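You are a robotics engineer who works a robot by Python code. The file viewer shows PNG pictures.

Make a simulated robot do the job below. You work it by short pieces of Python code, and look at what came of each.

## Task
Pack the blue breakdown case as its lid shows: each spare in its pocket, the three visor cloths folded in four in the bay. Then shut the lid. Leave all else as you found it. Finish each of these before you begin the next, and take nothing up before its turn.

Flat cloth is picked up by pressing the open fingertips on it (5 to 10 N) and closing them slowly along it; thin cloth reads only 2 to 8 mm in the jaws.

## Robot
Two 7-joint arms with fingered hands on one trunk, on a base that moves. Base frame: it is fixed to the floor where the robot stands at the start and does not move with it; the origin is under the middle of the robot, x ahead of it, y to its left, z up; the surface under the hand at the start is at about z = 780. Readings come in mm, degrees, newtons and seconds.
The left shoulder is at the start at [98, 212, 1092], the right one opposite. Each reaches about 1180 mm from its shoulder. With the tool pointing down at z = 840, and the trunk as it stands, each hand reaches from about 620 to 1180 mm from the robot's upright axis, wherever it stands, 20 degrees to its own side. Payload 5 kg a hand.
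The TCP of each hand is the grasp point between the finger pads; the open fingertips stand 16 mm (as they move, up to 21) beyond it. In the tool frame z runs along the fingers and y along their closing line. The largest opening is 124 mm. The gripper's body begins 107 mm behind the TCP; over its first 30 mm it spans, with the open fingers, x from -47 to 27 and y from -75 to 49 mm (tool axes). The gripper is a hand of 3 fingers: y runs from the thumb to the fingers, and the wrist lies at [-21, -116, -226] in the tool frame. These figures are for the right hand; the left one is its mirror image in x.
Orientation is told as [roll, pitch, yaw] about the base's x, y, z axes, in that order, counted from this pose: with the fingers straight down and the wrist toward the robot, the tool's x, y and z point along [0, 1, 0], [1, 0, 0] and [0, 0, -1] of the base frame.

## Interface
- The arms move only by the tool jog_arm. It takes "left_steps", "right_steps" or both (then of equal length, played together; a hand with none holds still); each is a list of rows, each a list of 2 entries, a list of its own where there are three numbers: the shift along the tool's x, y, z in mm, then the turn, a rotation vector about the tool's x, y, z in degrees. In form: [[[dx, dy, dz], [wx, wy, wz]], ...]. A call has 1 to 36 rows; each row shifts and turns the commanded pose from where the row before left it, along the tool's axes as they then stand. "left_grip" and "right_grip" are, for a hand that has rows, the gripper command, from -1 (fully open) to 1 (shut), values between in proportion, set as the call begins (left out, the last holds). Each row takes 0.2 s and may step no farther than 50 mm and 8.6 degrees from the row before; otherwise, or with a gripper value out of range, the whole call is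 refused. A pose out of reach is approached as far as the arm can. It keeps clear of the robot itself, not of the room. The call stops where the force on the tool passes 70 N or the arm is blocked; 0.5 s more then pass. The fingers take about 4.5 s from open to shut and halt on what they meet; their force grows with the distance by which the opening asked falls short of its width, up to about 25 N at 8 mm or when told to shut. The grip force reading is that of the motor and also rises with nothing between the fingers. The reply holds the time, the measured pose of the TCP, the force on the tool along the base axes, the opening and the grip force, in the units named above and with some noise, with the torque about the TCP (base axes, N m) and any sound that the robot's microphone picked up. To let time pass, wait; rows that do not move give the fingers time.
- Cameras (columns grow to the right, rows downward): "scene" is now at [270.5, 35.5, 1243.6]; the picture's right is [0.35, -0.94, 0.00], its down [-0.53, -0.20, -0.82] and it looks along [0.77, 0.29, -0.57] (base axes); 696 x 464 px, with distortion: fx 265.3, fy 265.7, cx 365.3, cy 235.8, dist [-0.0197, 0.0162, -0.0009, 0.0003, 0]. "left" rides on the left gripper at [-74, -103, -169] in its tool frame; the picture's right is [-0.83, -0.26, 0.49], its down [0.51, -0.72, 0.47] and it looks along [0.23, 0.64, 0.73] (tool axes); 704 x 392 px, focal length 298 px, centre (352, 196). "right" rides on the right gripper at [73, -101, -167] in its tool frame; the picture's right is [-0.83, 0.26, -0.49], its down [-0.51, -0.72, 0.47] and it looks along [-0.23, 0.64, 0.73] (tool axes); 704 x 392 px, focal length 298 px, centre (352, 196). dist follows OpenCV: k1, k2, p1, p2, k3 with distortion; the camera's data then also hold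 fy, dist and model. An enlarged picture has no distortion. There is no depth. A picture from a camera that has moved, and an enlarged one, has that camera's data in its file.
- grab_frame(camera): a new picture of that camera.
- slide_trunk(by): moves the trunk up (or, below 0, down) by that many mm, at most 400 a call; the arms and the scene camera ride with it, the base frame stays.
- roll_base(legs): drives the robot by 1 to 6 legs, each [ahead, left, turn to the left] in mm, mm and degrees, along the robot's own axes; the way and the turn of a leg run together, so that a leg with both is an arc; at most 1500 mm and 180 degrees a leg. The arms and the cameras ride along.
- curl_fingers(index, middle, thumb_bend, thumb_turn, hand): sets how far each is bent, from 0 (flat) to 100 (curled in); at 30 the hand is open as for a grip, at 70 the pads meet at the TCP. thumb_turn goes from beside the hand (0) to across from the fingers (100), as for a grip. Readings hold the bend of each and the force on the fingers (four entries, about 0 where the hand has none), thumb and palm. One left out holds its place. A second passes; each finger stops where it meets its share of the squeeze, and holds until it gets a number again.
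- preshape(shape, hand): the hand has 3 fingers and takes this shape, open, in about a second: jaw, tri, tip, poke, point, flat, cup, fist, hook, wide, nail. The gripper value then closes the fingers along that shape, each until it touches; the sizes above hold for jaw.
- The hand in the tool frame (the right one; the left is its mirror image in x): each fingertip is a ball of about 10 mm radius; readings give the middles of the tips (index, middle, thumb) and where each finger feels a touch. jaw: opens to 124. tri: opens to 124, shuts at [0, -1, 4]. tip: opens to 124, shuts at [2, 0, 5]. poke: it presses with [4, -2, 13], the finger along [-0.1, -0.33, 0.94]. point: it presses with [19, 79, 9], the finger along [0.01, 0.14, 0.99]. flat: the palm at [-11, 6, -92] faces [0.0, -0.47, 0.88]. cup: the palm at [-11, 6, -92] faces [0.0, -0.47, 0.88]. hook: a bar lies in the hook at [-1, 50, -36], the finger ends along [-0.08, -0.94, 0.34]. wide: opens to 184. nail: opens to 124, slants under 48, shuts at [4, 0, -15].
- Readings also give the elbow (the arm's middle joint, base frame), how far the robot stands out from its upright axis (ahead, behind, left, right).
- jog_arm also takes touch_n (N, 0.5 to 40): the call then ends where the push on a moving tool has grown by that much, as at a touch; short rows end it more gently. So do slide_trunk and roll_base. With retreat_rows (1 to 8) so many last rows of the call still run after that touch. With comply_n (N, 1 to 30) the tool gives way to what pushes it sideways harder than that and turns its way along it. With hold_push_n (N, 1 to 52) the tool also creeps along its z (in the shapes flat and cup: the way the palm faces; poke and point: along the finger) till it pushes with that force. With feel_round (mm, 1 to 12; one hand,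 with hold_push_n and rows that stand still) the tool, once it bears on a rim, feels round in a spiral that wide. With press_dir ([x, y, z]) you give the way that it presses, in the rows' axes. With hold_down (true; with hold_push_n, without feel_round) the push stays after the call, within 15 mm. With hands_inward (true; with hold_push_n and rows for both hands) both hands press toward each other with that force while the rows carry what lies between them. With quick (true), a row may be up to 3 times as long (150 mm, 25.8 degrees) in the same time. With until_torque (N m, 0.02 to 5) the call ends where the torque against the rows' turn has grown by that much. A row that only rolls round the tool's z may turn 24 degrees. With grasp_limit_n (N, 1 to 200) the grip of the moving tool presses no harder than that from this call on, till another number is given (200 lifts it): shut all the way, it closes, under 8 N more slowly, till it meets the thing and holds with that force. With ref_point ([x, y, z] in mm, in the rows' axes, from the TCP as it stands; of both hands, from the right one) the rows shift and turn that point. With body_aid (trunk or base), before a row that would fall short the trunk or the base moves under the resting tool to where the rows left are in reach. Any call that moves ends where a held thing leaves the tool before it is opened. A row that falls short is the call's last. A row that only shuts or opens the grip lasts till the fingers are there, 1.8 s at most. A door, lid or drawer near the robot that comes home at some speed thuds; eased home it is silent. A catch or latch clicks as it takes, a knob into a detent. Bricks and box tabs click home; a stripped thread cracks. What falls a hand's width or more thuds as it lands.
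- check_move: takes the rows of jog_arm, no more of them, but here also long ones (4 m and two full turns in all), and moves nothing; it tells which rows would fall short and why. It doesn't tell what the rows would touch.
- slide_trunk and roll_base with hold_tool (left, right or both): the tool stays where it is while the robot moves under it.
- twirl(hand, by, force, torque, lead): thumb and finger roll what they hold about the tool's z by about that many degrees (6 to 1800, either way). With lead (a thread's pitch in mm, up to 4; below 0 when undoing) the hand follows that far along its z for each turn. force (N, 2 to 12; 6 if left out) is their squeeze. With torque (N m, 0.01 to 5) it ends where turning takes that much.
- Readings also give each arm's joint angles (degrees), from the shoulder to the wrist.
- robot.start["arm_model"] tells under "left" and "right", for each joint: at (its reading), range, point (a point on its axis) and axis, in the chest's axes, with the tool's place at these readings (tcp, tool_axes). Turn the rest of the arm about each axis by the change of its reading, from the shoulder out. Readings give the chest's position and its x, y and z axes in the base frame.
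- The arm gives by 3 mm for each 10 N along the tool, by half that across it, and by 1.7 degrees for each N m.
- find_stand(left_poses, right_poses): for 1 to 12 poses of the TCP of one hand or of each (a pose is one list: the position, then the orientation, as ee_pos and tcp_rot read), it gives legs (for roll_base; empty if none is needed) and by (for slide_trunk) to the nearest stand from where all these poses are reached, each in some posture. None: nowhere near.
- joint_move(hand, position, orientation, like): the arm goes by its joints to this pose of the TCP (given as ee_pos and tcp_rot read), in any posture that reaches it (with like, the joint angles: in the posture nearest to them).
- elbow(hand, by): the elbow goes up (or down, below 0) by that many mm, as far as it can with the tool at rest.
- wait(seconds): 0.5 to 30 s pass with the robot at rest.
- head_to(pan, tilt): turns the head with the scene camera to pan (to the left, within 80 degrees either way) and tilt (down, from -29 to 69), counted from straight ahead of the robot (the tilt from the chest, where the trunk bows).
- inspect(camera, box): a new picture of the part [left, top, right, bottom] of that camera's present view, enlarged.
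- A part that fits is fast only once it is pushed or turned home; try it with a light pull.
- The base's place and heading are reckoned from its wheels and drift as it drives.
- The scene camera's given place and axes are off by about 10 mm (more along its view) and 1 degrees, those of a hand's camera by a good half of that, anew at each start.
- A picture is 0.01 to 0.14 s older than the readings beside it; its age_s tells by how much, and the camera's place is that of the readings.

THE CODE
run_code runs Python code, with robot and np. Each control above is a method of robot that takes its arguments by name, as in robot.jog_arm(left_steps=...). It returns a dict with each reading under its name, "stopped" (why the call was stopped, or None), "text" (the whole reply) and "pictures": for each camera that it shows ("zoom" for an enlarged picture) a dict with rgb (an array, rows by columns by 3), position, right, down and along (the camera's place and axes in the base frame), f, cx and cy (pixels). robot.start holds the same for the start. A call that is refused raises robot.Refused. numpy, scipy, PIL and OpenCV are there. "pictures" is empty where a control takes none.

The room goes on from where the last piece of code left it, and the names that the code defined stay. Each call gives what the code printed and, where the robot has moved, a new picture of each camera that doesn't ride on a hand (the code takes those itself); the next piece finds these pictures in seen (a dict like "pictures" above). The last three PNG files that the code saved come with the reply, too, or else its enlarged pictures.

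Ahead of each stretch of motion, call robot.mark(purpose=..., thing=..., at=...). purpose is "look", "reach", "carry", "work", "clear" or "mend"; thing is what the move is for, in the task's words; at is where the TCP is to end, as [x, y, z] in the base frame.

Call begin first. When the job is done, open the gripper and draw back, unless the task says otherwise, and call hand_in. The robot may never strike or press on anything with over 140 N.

Request:
begin()

```text
The code runs in /workdir/runs/start0.
time_s: 0.0
left_ee_pos: [572.1, 350.3, 1142.4]
left_tcp_rot: [-0.1, -0.2, 0.2]
left_ft_force: [0.0, 0.0, 0.0]
left_ft_torque: [0.0, 0.0, 0.0]
left_grip_width: 123.8
left_finger_force: 0.1
left_shape: jaw
left_bend: [30.0, 30.0, 30.0, 97.0]
left_finger forces: [0.0, 0.0, 0.1, 0.0, 0.1, 0.0]
left_fingertips: [[-9.1, 70.8, 4.0], [16.1, 71.7, 4.7], [-0.2, -71.4, 1.6]]
left_joint angles: [131.0, 76.5, -53.8, 126.6, 87.0, -98.1, 47.8]
left_elbow: [235.1, 670.0, 1125.0]
right_ee_pos: [680.5, -213.1, 1094.3]
right_tcp_rot: [-0.1, 0.3, -0.1]
right_ft_force: [0.0, 0.0, 0.0]
right_ft_torque: [0.0, 0.0, 0.0]
right_grip_width: 123.8
right_finger_force: 0.0
right_shape: jaw
right_bend: [30.0, 30.0, 30.0, 97.0]
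right_finger forces: [0.0, 0.0, 0.0, 0.0, 0.1, 0.0]
right_fingertips: [[8.9, 71.6, 4.3], [-15.9, 71.7, 5.7], [-0.3, -72.1, 2.2]]
right_joint angles: [130.5, 56.4, -64.0, 120.3, -105.8, 97.3, -121.1]
right_elbow: [387.1, -591.9, 1130.9]
trunk travel left (down, up): [-281.0, 283.0]
robot x, y, heading: [0.1, -3.3, -0.2]
stands out: [780.0, 300.0, 760.0, 680.0]
chest position: [81.7, -0.0, 1103.5]
chest axes: [[0.8101, 0.0, -0.5863], [0.0, 1.0, 0.0], [0.5863, 0.0, 0.8101]]
head pan, tilt: [20.7, 34.7]
at 0 s; pictures: scene
```

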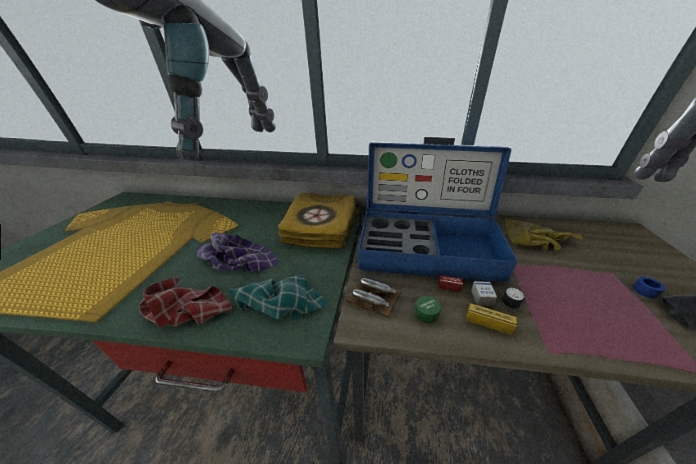

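```python
from PIL import Image
import json
print(robot.start.keys())
def save(p,name,scale=1):
    im=Image.fromarray(np.asarray(p['rgb']).astype(np.uint8))
    if scale!=1: im=im.resize((int(im.width*scale),int(im.height*scale)),Image.LANCZOS)
    im.save(name)
s0=robot.start['pictures']['scene']
print({k:v for k,v in s0.items() if k!='rgb'})
print(robot.start['arm_model'])
z1=robot.inspect(camera='scene',box=[350,130,525,290])['pictures']['zoom']
z2=robot.inspect(camera='scene',box=[340,250,540,345])['pictures']['zoom']
z3=robot.inspect(camera='scene',box=[125,215,345,340])['pictures']['zoom']
print({k:v for k,v in z1.items() if k!='rgb'}, z1['rgb'].shape)
save(z1,'z1.png');save(z2,'z2.png');save(z3,'z3.png')
```

```text
dict_keys(['stopped', 'text', 'time_s', 'left_ee_pos', 'left_tcp_rot', 'left_ft_force', 'left_ft_torque', 'left_grip_width', 'left_finger_force', 'left_shape', 'left_bend', 'left_finger forces', 'left_fingertips', 'left_joint angles', 'left_elbow', 'right_ee_pos', 'right_tcp_rot', 'right_ft_force', 'right_ft_torque', 'right_grip_width', 'right_finger_force', 'right_shape', 'right_bend', 'right_finger forces', 'right_fingertips', 'right_joint angles', 'right_elbow', 'trunk travel left (down, up)', 'robot x, y, heading', 'stands out', 'chest position', 'chest axes', 'head pan, tilt', 'pictures', 'arm_model'])
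{'position': array([ 270.5,   35.5, 1243.6]), 'right': array([ 0.3536, -0.9354,  0.    ]), 'down': array([-0.5331, -0.2015, -0.8217]), 'along': array([ 0.7686,  0.2906, -0.57  ]), 'f': 265.3, 'cx': 365.3, 'cy': 235.8, 'fy': 265.7, 'dist': array([-0.0197,  0.0162, -0.0009,  0.0003,  0.    ]), 'model': 'radial', 'age_s': 0.019}
{'left': {'at': [130.98, 76.5, -53.83, 126.59, 86.98, -98.12, 47.79], 'range': [[-66.0, 170.0], [-23.0, 147.0], [-147.0, 147.0], [2.0, 144.0], [-164.0, 164.0], [-115.0, 115.0], [-172.0, 172.0]], 'point': [[20.0, 127.9, 0.0], [20.0, 211.7, 0.0], [45.3, 351.3, 22.0], [111.7, 670.1, 107.7], [129.7, 590.9, 228.8], [147.7, 371.4, 432.9], [200.3, 371.5, 416.9]], 'axis': [[0.0, -1.0, 0.0], [-0.6558, 0.0, 0.7549], [-0.1762, -0.9724, -0.1531], [0.9626, -0.1378, -0.2332], [-0.0601, 0.7309, -0.6798], [-0.213, -0.6747, -0.7067], [-0.957, -0.0019, 0.2902]], 'slides': [False, False, False, False, False, False, False], 'tcp': [374.2, 350.3, 319.1], 'tool_axes': [[-0.0029, 1.0, -0.0032], [0.8077, 0.0042, 0.5896], [0.5896, -0.0009, -0.8077]]}, 'right': {'at': [130.45, 56.38, -63.99, 120.29, -105.77, 97.32, -121.11], 'range': [[-66.0, 170.0], [-23.0, 147.0], [-147.0, 147.0], [2.0, 144.0], [-164.0, 164.0], [-115.0, 115.0], [-172.0, 172.0]], 'point': [[20.0, -128.0, 0.0], [20.0, -211.7, 0.0], [80.5, -331.2, 51.6], [231.8, -592.2, 201.3], [254.8, -489.0, 301.6], [264.8, -233.8, 459.6], [317.3, -233.9, 443.2]], 'axis': [[0.0, -1.0, 0.0], [0.6488, 0.0, -0.7609], [0.4213, -0.8327, 0.3593], [-0.861, -0.2428, 0.447], [0.0335, 0.8497, 0.5262], [-0.2544, 0.5164, -0.8177], [0.9544, -0.0026, -0.2986]], 'slides': [False, False, False, False, False, False, False], 'tcp': [490.3, -213.1, 343.7], 'tool_axes': [[0.0024, 1.0, -0.0011], [0.8128, -0.0013, 0.5825], [0.5825, -0.0023, -0.8128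]]}}
{'position': array([ 270.5,   35.5, 1243.6]), 'right': array([ 0.3536, -0.9354,  0.    ]), 'down': array([-0.5331, -0.2015, -0.8217]), 'along': array([ 0.7686,  0.2906, -0.57  ]), 'f': 759.7, 'cx': 140.0, 'cy': 303.5, 'age_s': 0.019} (460, 696, 3)
at 0 s; pictures: z1.png, z2.png, z3.png
```

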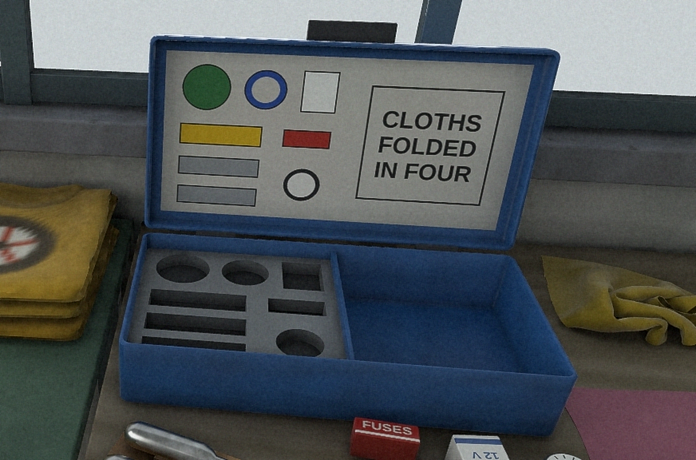

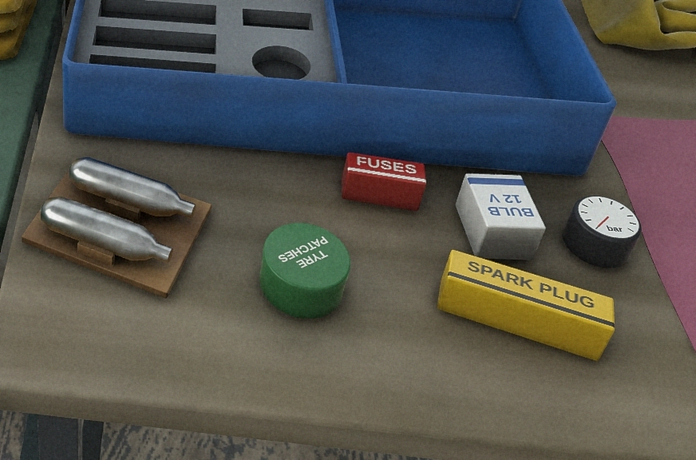

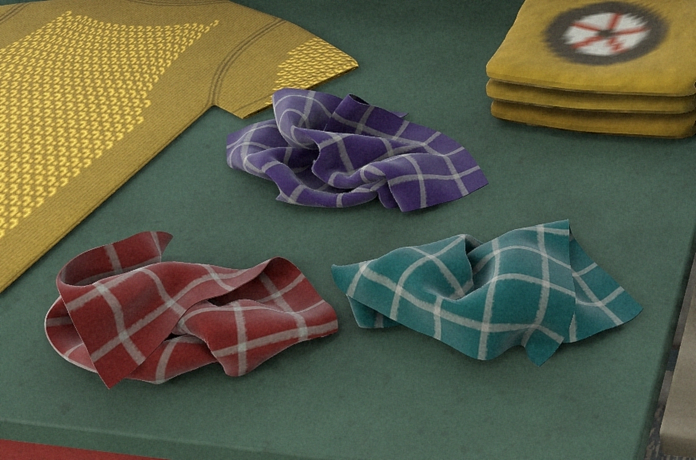

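```python
z1=robot.inspect(camera='scene',box=[500,200,696,380])['pictures']['zoom']
L=robot.grab_frame(camera='left')['pictures']['left']
R=robot.grab_frame(camera='right')['pictures']['right']
for p in (L,R): print({k:v for k,v in p.items() if k!='rgb'})
save(z1,'z1.png');save(L,'L.png',2);save(R,'R.png',2)
L0,R0=L,R
```

```text
{'position': array([ 470.1,  277.2, 1310.6]), 'right': array([-0.257 , -0.8314, -0.4927]), 'down': array([-0.7221,  0.504 , -0.4739]), 'along': array([ 0.6423,  0.234 , -0.7299]), 'f': 298.1, 'cx': 352.0, 'cy': 196.0, 'age_s': 0.036}
{'position': array([ 579.5, -139.5, 1261.4]), 'right': array([ 0.2633, -0.8296,  0.4923]), 'down': array([-0.7251, -0.5069, -0.4662]), 'along': array([ 0.6363, -0.2342, -0.7351]), 'f': 298.1, 'cx': 352.0, 'cy': 196.0, 'age_s': 0.013}
at 0 s; pictures: z1.png, L.png, R.png
```

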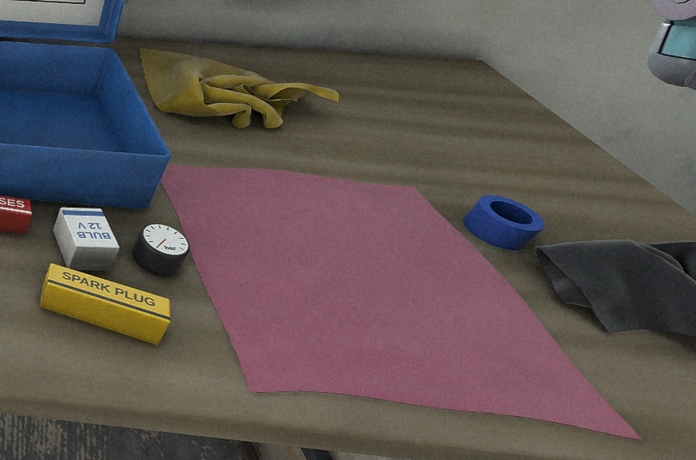

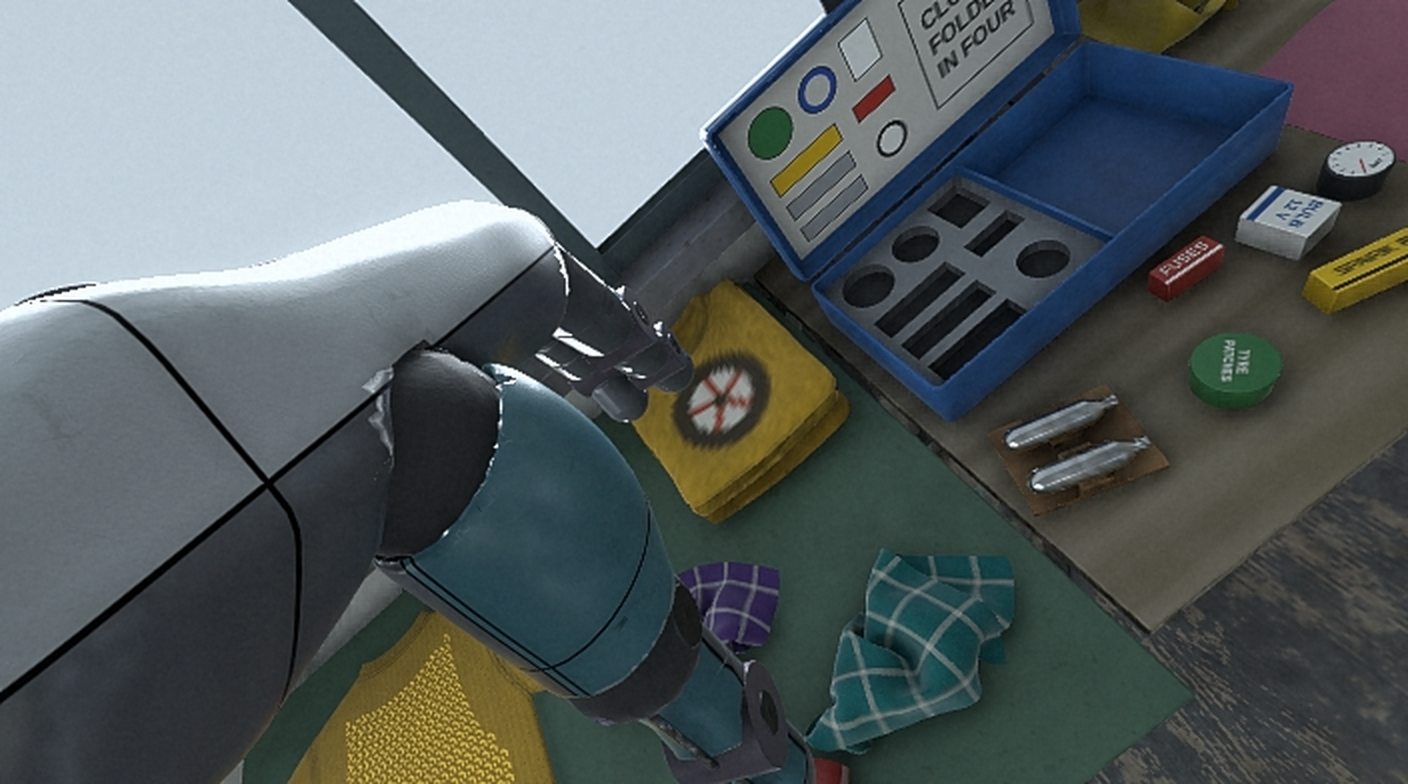

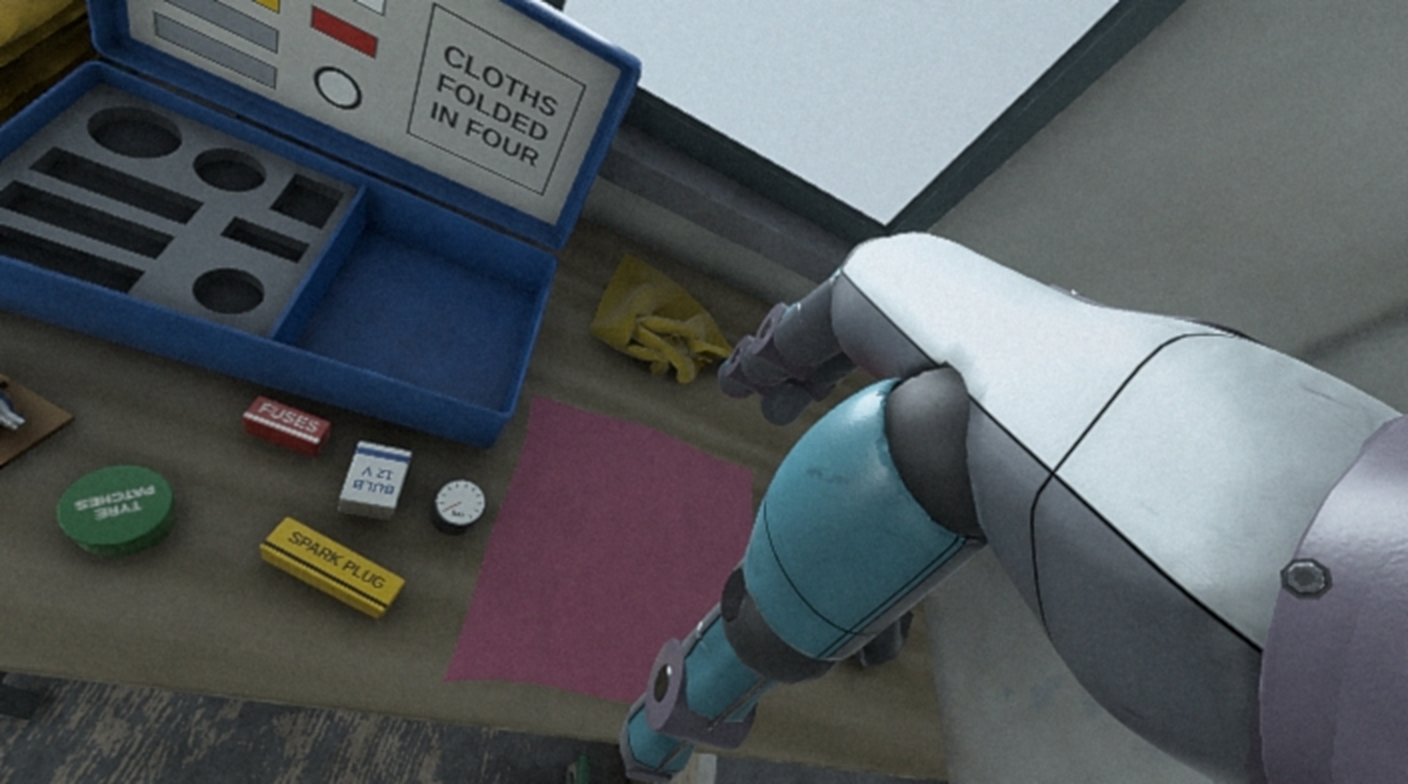

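```python
import cv2
from scipy.spatial.transform import Rotation as Rot
def ray(p,u,v):
    if p.get('dist') is not None:
        K=np.array([[p['f'],0,p['cx']],[0,p.get('fy',p['f']),p['cy']],[0,0,1]])
        x,y=cv2.undistortPoints(np.array([[[u,v]]],float),K,np.array(p['dist'],float))[0,0]
    else:
        x,y=(u-p['cx'])/p['f'],(v-p['cy'])/p.get('fy',p['f'])
    d=np.array(p['along'])+x*np.array(p['right'])+y*np.array(p['down'])
    return np.array(p['position'],float),d/np.linalg.norm(d)
def onz(p,u,v,z):
    o,d=ray(p,u,v); return o+d*(z-o[2])/d[2]
def proj(p,X):
    X=np.atleast_2d(np.array(X,float))-p['position']
    c=np.stack([X@p['right'],X@p['down'],X@p['along']],1)
    x,y=c[:,0]/c[:,2],c[:,1]/c[:,2]
    if p.get('dist') is not None:
        k1,k2,p1,p2,k3=p['dist'];r2=x*x+y*y;s=1+k1*r2+k2*r2*r2+k3*r2**3
        x,y=x*s+2*p1*x*y+p2*(r2+2*x*x),y*s+p1*(r2+2*y*y)+2*p2*x*y
    return np.stack([x*p['f']+p['cx'],y*p.get('fy',p['f'])+p['cy']],1)
def tri(obs):
    A=np.zeros((3,3));b=np.zeros(3)
    for p,u,v in obs:
        o,d=ray(p,u,v);M=np.eye(3)-np.outer(d,d);A+=M;b+=M@o
    X=np.linalg.solve(A,b)
    return X,[round(float(np.linalg.norm(np.cross(X-ray(p,u,v)[0],ray(p,u,v)[1]))),1) for p,u,v in obs]
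np.set_printoptions(precision=1,suppress=True,linewidth=150)
for n,uv in dict(pinkA=(515,267),pinkB=(609,273),pinkC=(694,369),pinkD=(547,350),caseFL=(359,277),caseFR=(510,281),tape=(649,290),yel=(540,237),red=(185,305),teal=(280,300),purple=(236,255),tabFL=(334,343)).items():
    print(n,onz(s0,*uv,780))
robot.mark(purpose='look',thing='the breakdown case and its table',at=[680,-213,1094])
r=robot.head_to(pan=-12,tilt=34.7)
print(r['text'])
```

```text
pinkA [ 900.  -147.5  780. ]
pinkB [ 959.2 -370.4  780. ]
pinkC [ 714.5 -415.7  780. ]
pinkD [ 661.7 -185.4  780. ]
caseFL [720.8 222.6 780. ]
caseFR [ 838.7 -131.8  780. ]
tape [ 921.7 -435.9  780. ]
yel [1078.1 -230.5  780. ]
red [498.5 553.4 780. ]
teal [587. 363. 780.]
purple [680.3 575.7 780. ]
tabFL [532.7 199.7 780. ]
time_s: 1.4
left_ee_pos: [572.1, 350.3, 1142.4]
left_tcp_rot: [-0.1, -0.2, 0.2]
left_ft_force: [-0.1, -0.2, -0.2]
left_ft_torque: [0.02, -0.03, 0.02]
left_grip_width: 123.8
left_finger_force: 0.0
left_shape: jaw
left_bend: [30.0, 30.0, 30.0, 97.0]
left_finger forces: [0.0, 0.0, 0.0, 0.0, 0.0, 0.1]
left_fingertips: [[-9.1, 70.8, 4.0], [16.1, 71.7, 4.7], [-0.2, -71.4, 1.6]]
left_joint angles: [131.0, 76.5, -53.8, 126.6, 87.0, -98.1, 47.8]
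left_elbow: [235.1, 670.0, 1125.0]
right_ee_pos: [680.5, -213.1, 1094.3]
right_tcp_rot: [-0.1, 0.3, -0.1]
right_ft_force: [0.0, -0.1, 0.0]
right_ft_torque: [0.02, 0.01, 0.01]
right_grip_width: 123.8
right_finger_force: 0.1
right_shape: jaw
right_bend: [30.0, 30.0, 30.0, 97.0]
right_finger forces: [0.0, 0.0, 0.1, 0.0, 0.0, 0.0]
right_fingertips: [[8.9, 71.6, 4.3], [-15.9, 71.7, 5.7], [-0.3, -72.1, 2.2]]
right_joint angles: [130.5, 56.4, -64.0, 120.3, -105.8, 97.3, -121.1]
right_elbow: [387.1, -591.9, 1130.9]
trunk travel left (down, up): [-281.0, 283.0]
robot x, y, heading: [0.1, -3.3, -0.2]
stands out: [780.0, 300.0, 760.0, 680.0]
chest position: [81.7, -0.0, 1103.5]
chest axes: [[0.8101, 0.0, -0.5863], [0.0, 1.0, 0.0], [0.5863, 0.0, 0.8101]]
head pan, tilt: [-11.9, 34.7]
at 1 s; pictures: scene
```

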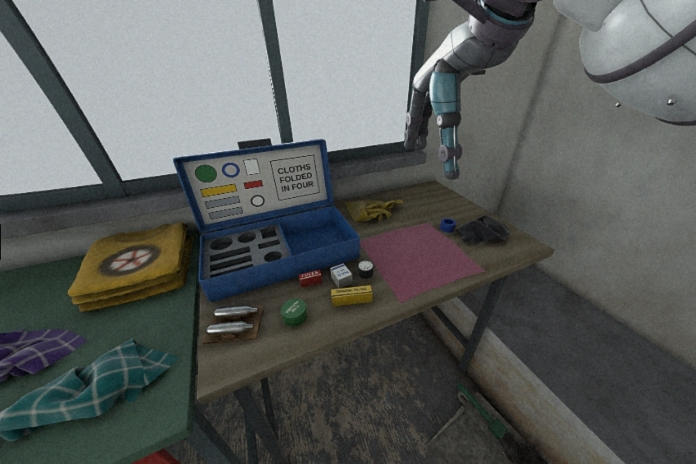

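```python
s1=seen['scene']
print({k:v for k,v in s1.items() if k!='rgb'})
def zoom(cam,box,name=None):
    z=robot.inspect(camera=cam,box=[int(b) for b in box])['pictures']['zoom']
    if name: save(z,name)
    return z
za=zoom('scene',[335,180,430,243],'z1.png')
zb=zoom('scene',[430,195,525,258],'z2.png')
zc=zoom('scene',[340,175,560,320],'z3.png')
```

```text
{'position': array([ 274.9,  -20.8, 1243.7]), 'right': array([-0.2, -1. ,  0. ]), 'down': array([-0.6,  0.1, -0.8]), 'along': array([ 0.8, -0.2, -0.6]), 'f': 265.3, 'cx': 365.3, 'cy': 235.8, 'fy': 265.7, 'dist': array([-0.,  0., -0.,  0.,  0.]), 'model': 'radial', 'age_s': 0.032}
at 1 s; pictures: z1.png, z2.png, z3.png
```

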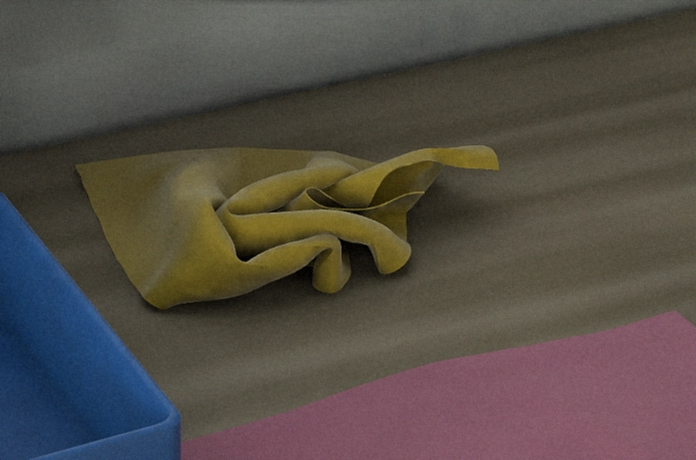

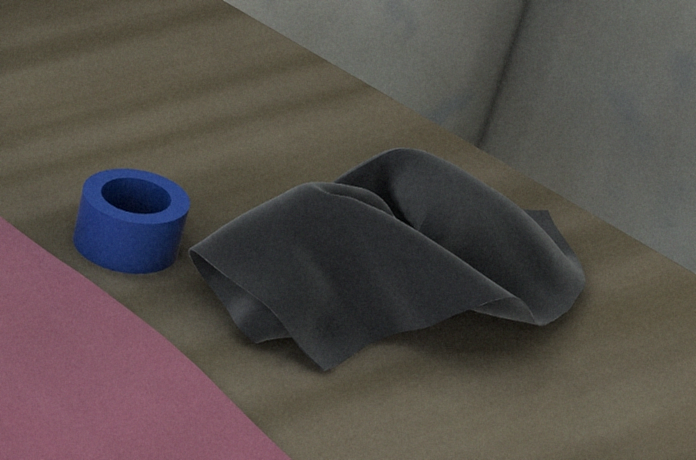

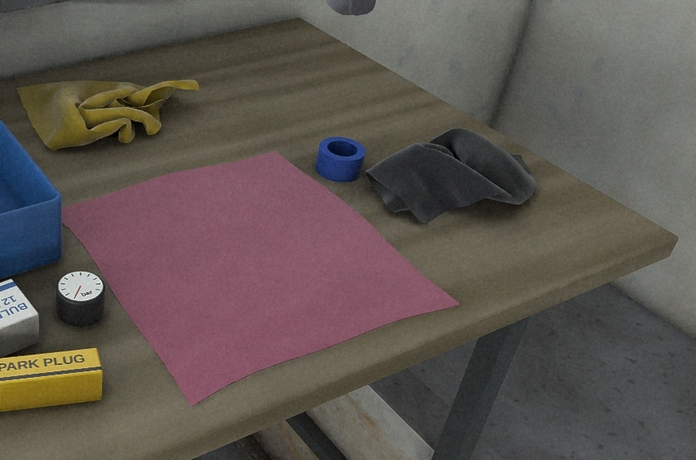

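```python
def ortho(p,z,xr,yr,res=1.0,ang=0.0,grid=50):
    # top view in a frame turned by ang: up = a, left = l
    a=np.arange(xr[1],xr[0],-res);l=np.arange(yr[1],yr[0],-res)
    A,Lg=np.meshgrid(a,l,indexing='ij')
    c,s=np.cos(np.radians(ang)),np.sin(np.radians(ang))
    X=np.stack([A*c-Lg*s,A*s+Lg*c,np.full_like(A,z)],-1).reshape(-1,3)
    uv=proj(p,X).astype(np.float32)
    uv[((X-p['position'])@p['along'])<=1]=-10
    im=cv2.remap(np.asarray(p['rgb']).astype(np.uint8),uv[:,0].reshape(A.shape),uv[:,1].reshape(A.shape),cv2.INTER_CUBIC)
    if grid:
        ov=im.copy()
        for g in np.arange(np.ceil(xr[0]/grid)*grid,xr[1],grid):
            r=int(round((xr[1]-g)/res));cv2.line(ov,(0,r),(im.shape[1],r),(255,255,255),1)
        for g in np.arange(np.ceil(yr[0]/grid)*grid,yr[1],grid):
            r=int(round((yr[1]-g)/res));cv2.line(ov,(r,0),(r,im.shape[0]),(255,255,255),1)
        im=cv2.addWeighted(im,0.8,ov,0.2,0)
        for g in np.arange(np.ceil(xr[0]/grid)*grid,xr[1],grid):
            r=int(round((xr[1]-g)/res));cv2.putText(im,str(int(g)),(2,r-2),0,0.38,(255,255,0),1)
        for g in np.arange(np.ceil(yr[0]/grid)*grid,yr[1],grid):
            r=int(round((yr[1]-g)/res));cv2.putText(im,str(int(g)),(r+2,10),0,0.38,(0,255,255),1)
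    return im
def bright(im,g=0.7):
    return (255*(np.asarray(im)/255.)**g).astype(np.uint8)
Image.fromarray(bright(ortho(s1,780,(450,1200),(-1000,150),1.0,18.4))).save('o1.png')
Image.fromarray(bright(ortho(s0,780,(450,1200),(-1000,150),1.0,18.4))).save('o2.png')
def T(X,ang=18.4):
    c,s=np.cos(np.radians(ang)),np.sin(np.radians(ang));X=np.array(X,float)
    return np.array([X[0]*c+X[1]*s,-X[0]*s+X[1]*c,X[2]])
for uv in [(425,312),(500,380),(600,455),(470,320),(600,400),(690,450)]:
    print(uv,T(onz(s1,*uv,0)))
save(s1,'s1.png',2)
```

```text
(425, 312) [ 954.8 -918.8    0. ]
(500, 380) [ 477.3 -958.8    0. ]
(600, 455) [  115.4 -1043.      0. ]
(470, 320) [  782.1 -1101.2     0. ]
(600, 400) [  205.6 -1259.9     0. ]
(690, 450) [  -30.8 -1350.7     0. ]
at 1 s; pictures: o1.png, o2.png, s1.png
```

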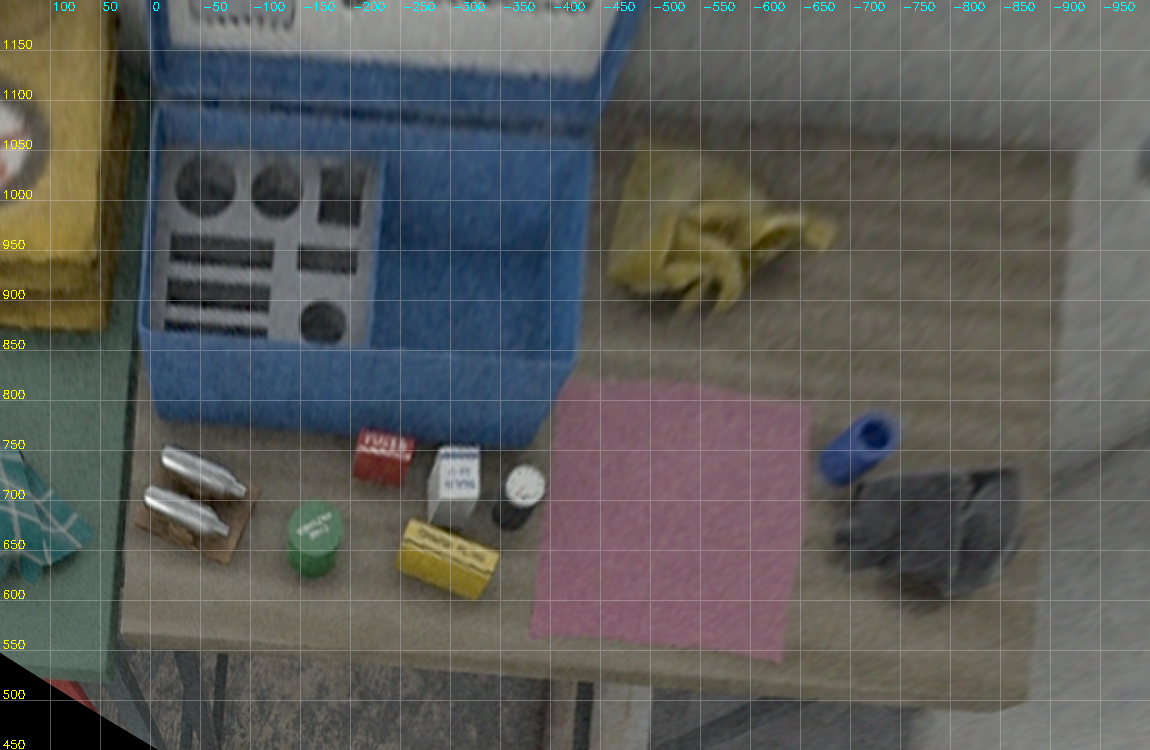

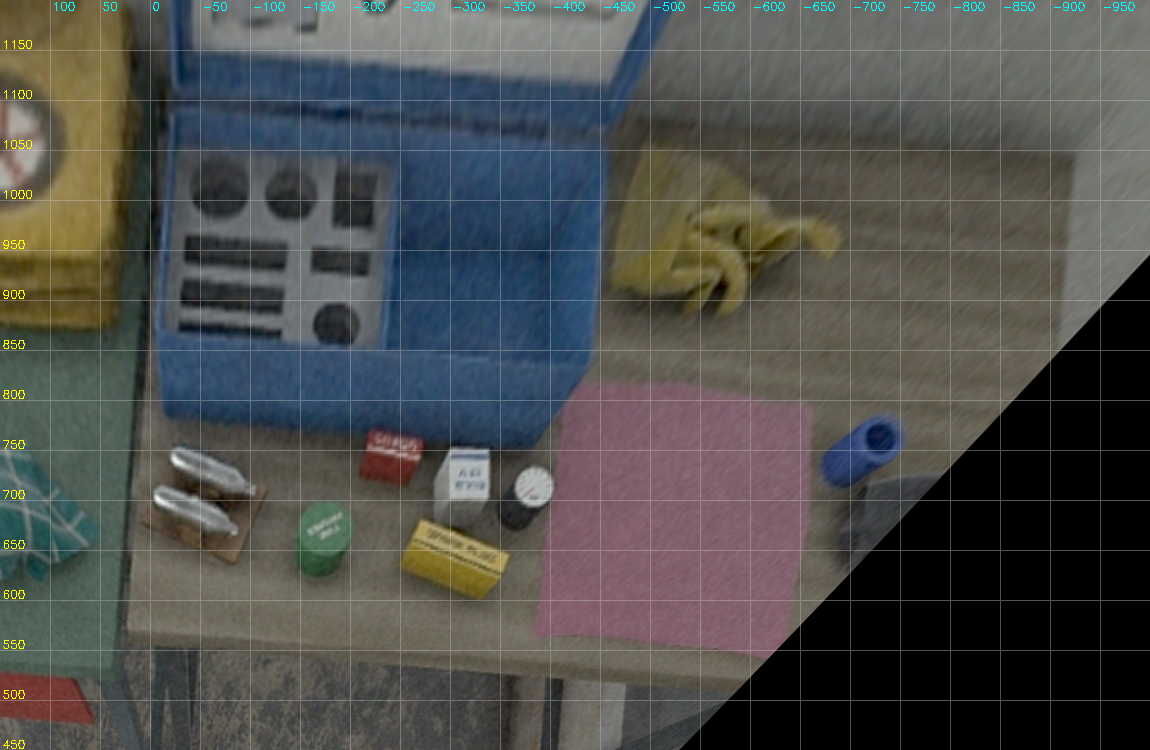

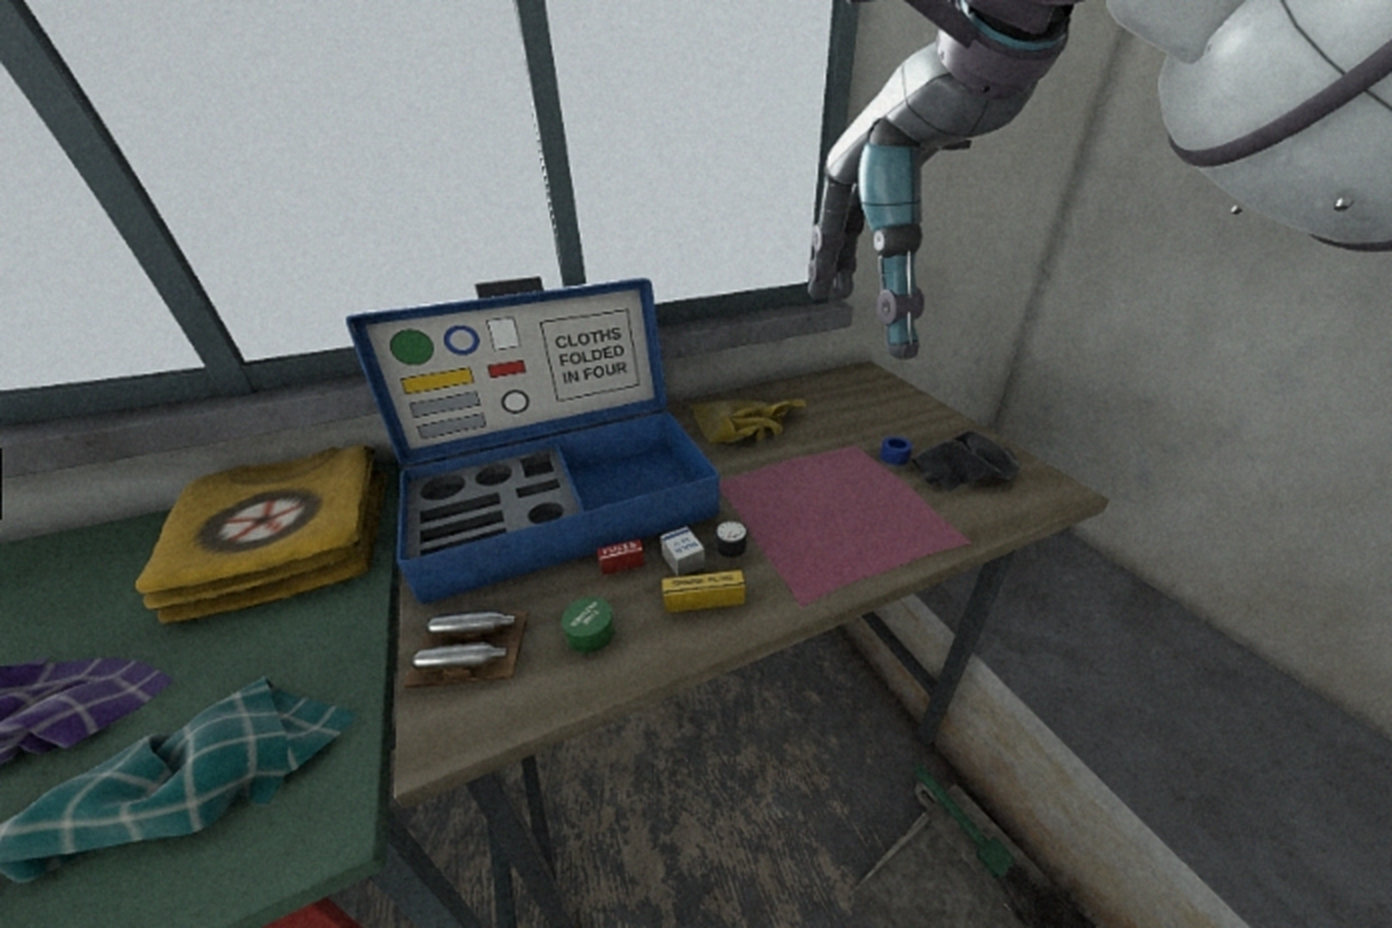

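```python
def sv(p,name,scale=2,g=0.7):
    im=Image.fromarray(bright(p['rgb'],g))
    im=im.resize((int(im.width*scale),int(im.height*scale)),Image.LANCZOS); im.save(name)
S1a=zoom('scene',[190,205,310,300]);L1a=zoom('left',[395,70,575,215]);R1a=zoom('right',[0,25,200,185])
sv(S1a,'a.png');sv(L1a,'b.png');sv(R1a,'c.png')
for p in (S1a,L1a,R1a): print(p['rgb'].shape,p['f'],p['cx'],p['cy'])
```

```text
(460, 696, 3) 1277.6 906.2 148.3
(392, 704, 3) 805.9 -7.6 340.6
(392, 704, 3) 730.3 862.4 419.0
at 1 s; pictures: a.png, b.png, c.png
```

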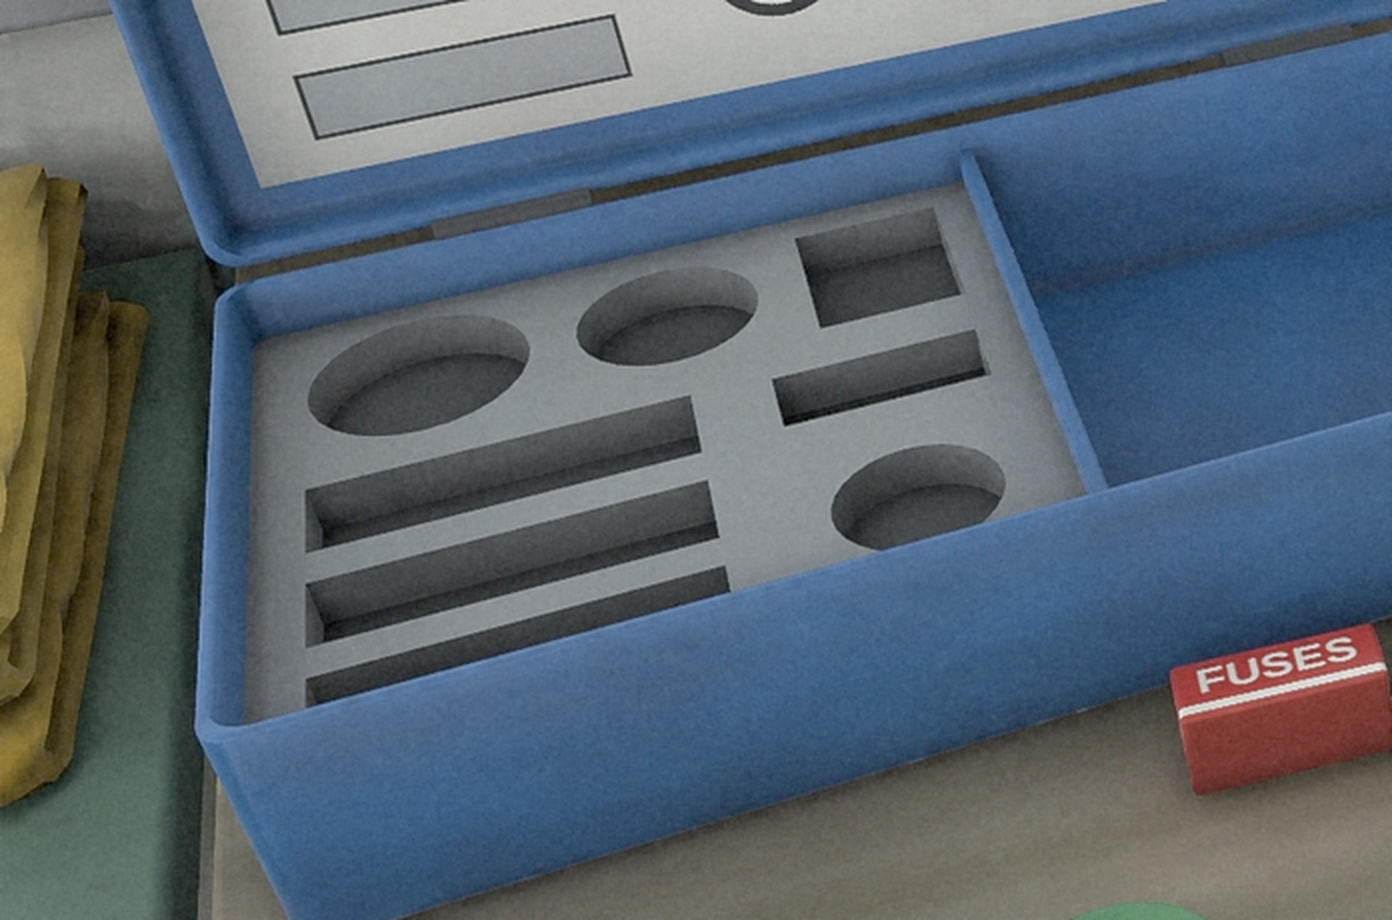

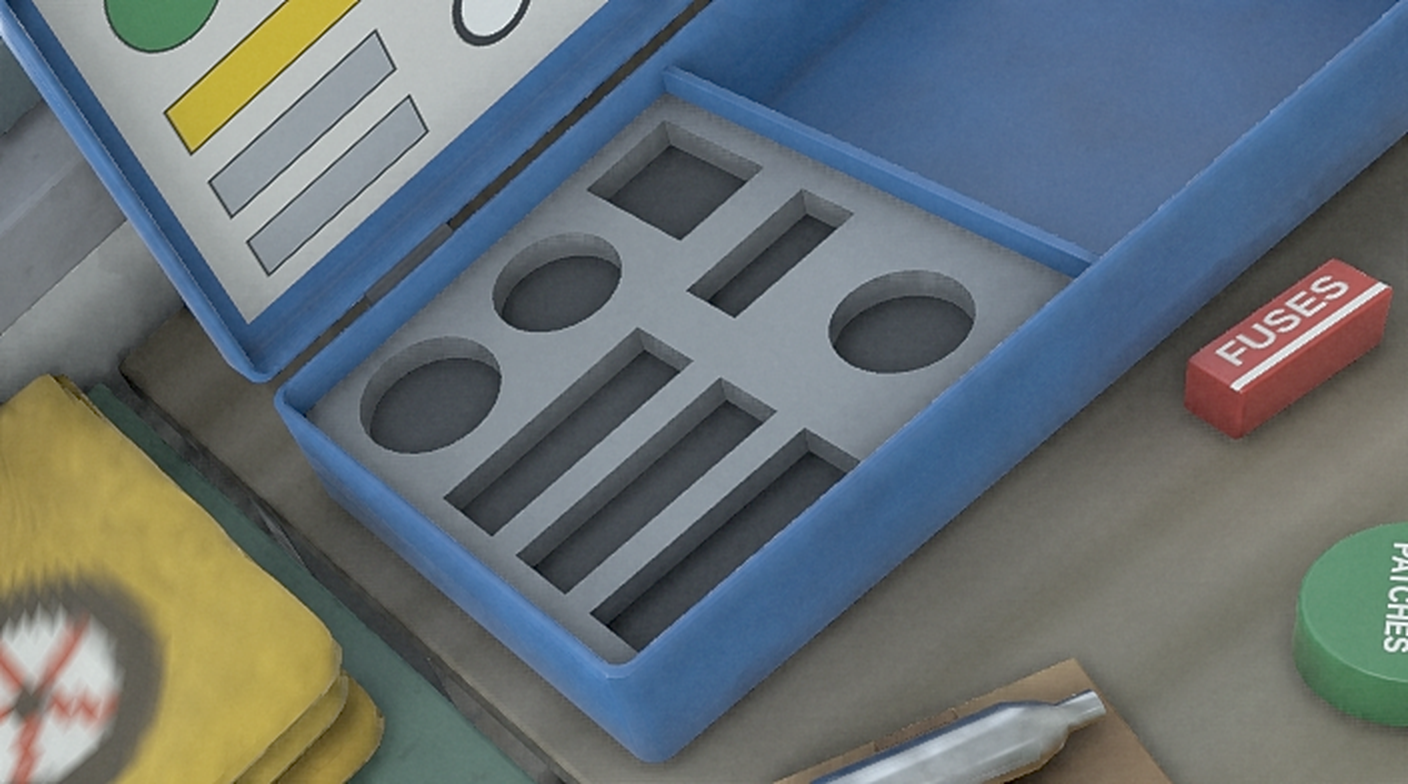

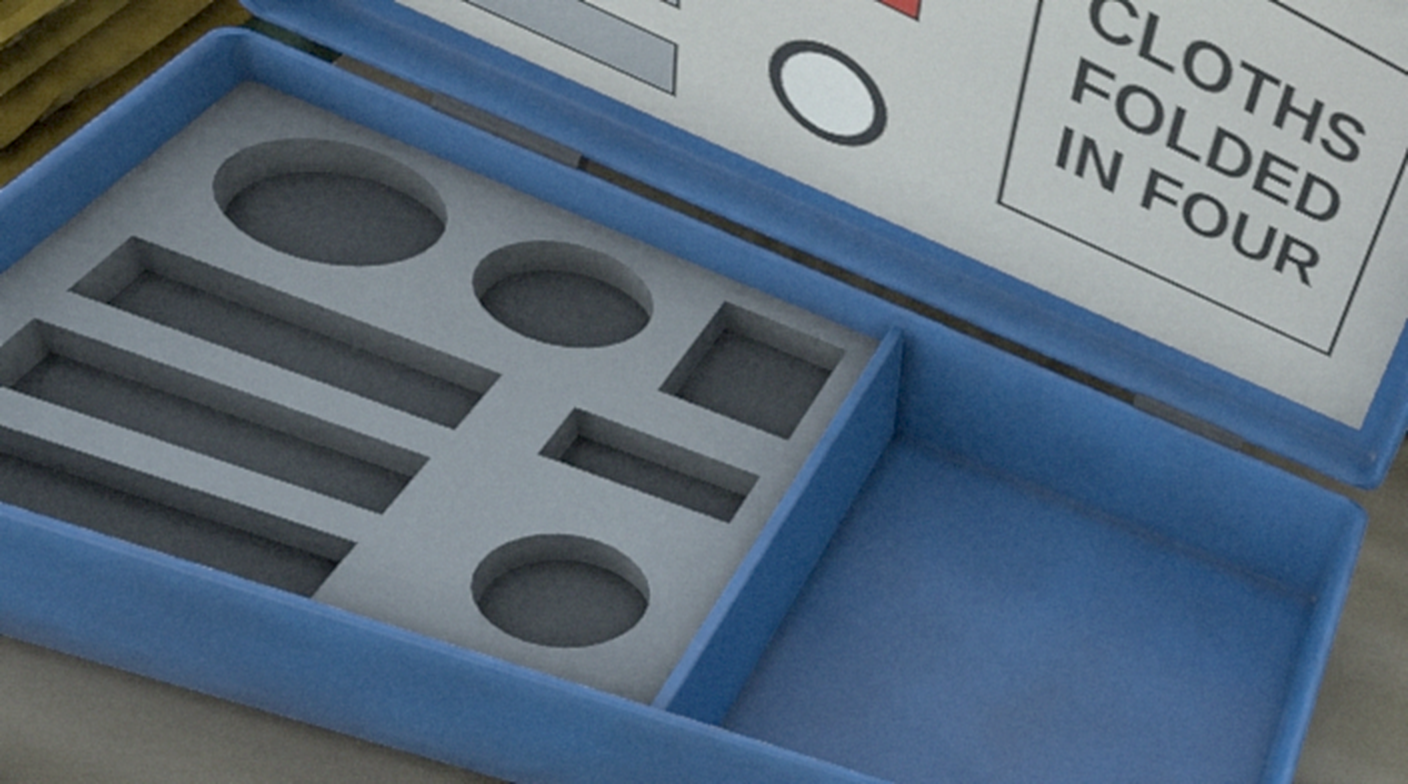

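```python
S1b=zoom('scene',[270,245,390,335]);L1b=zoom('left',[560,60,704,220]);R1b=zoom('right',[15,180,255,320])
sv(S1b,'a.png');sv(L1b,'b.png');sv(R1b,'c.png')
```

```text
at 1 s; pictures: a.png, b.png, c.png
```

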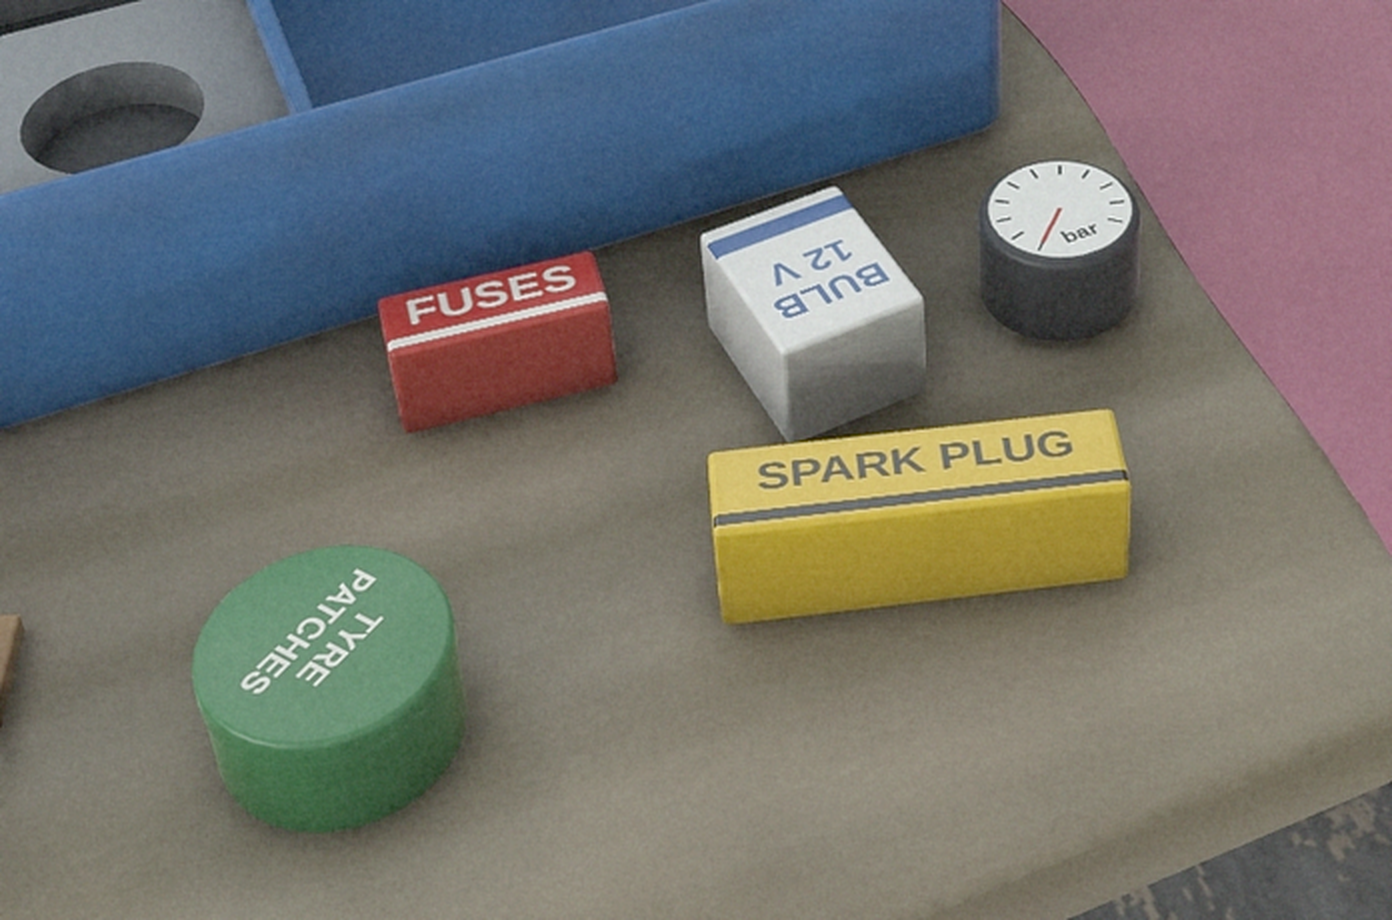

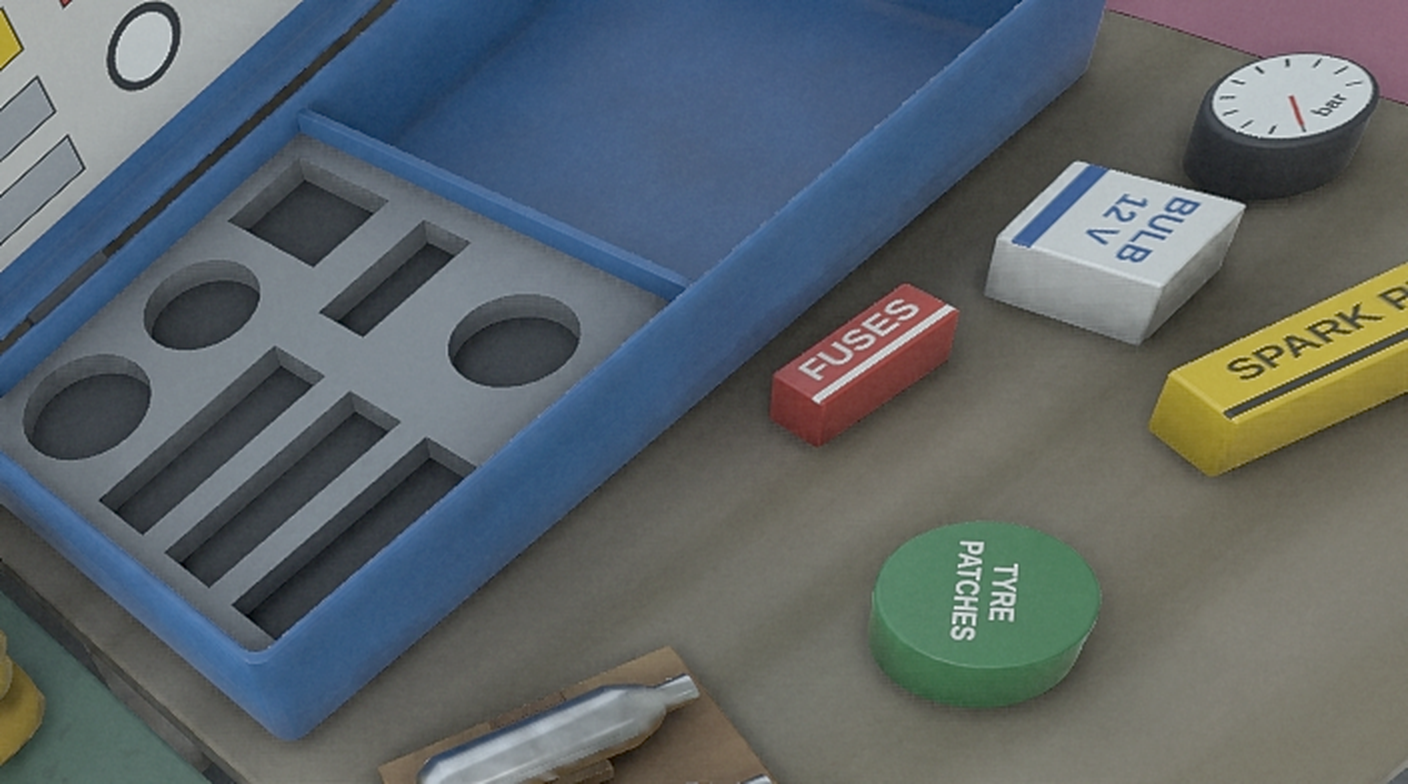

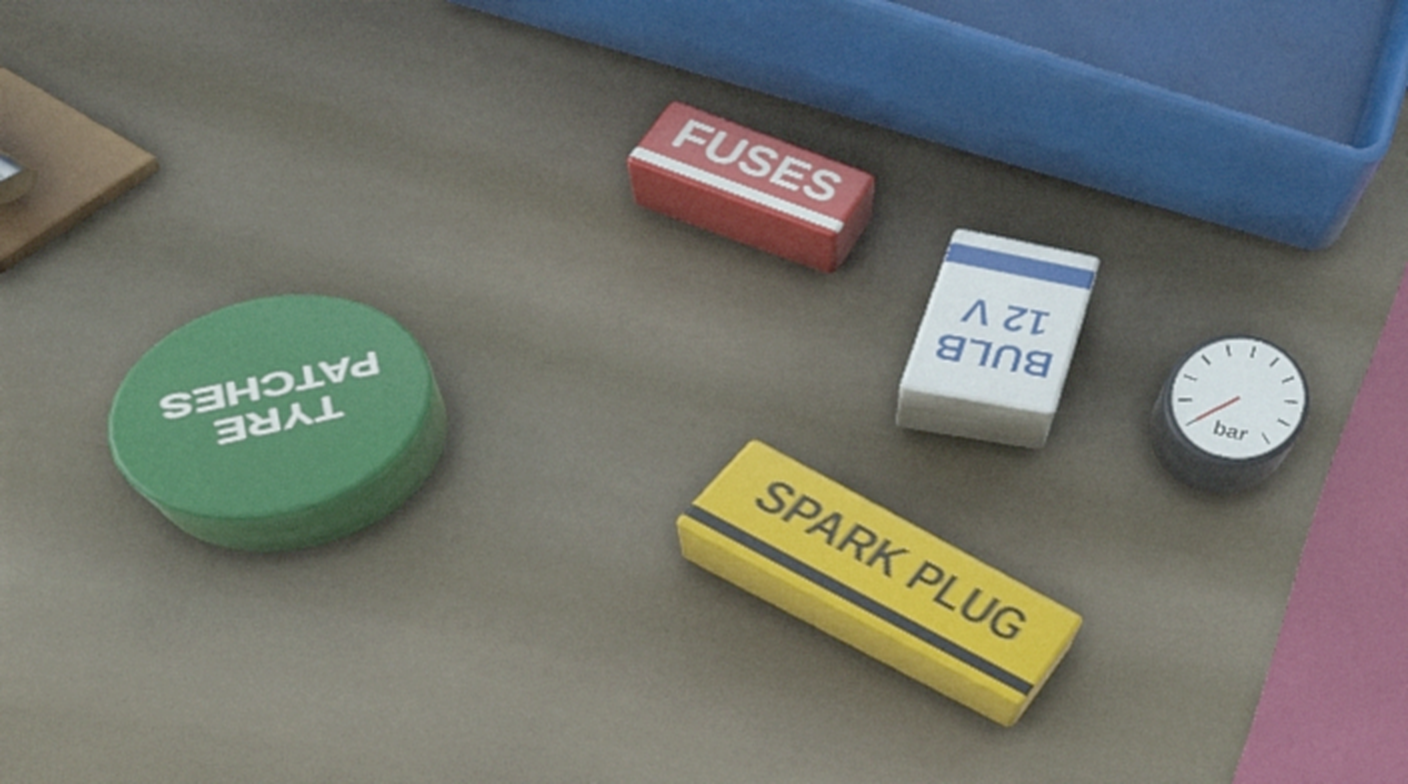

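```python
S1c=zoom('scene',[190,290,280,355]);L1c=zoom('left',[485,180,600,265]);S1d=zoom('scene',[165,130,365,265])
sv(S1c,'a.png');sv(L1c,'b.png');sv(S1d,'c.png')
```

```text
at 1 s; pictures: a.png, b.png, c.png
```

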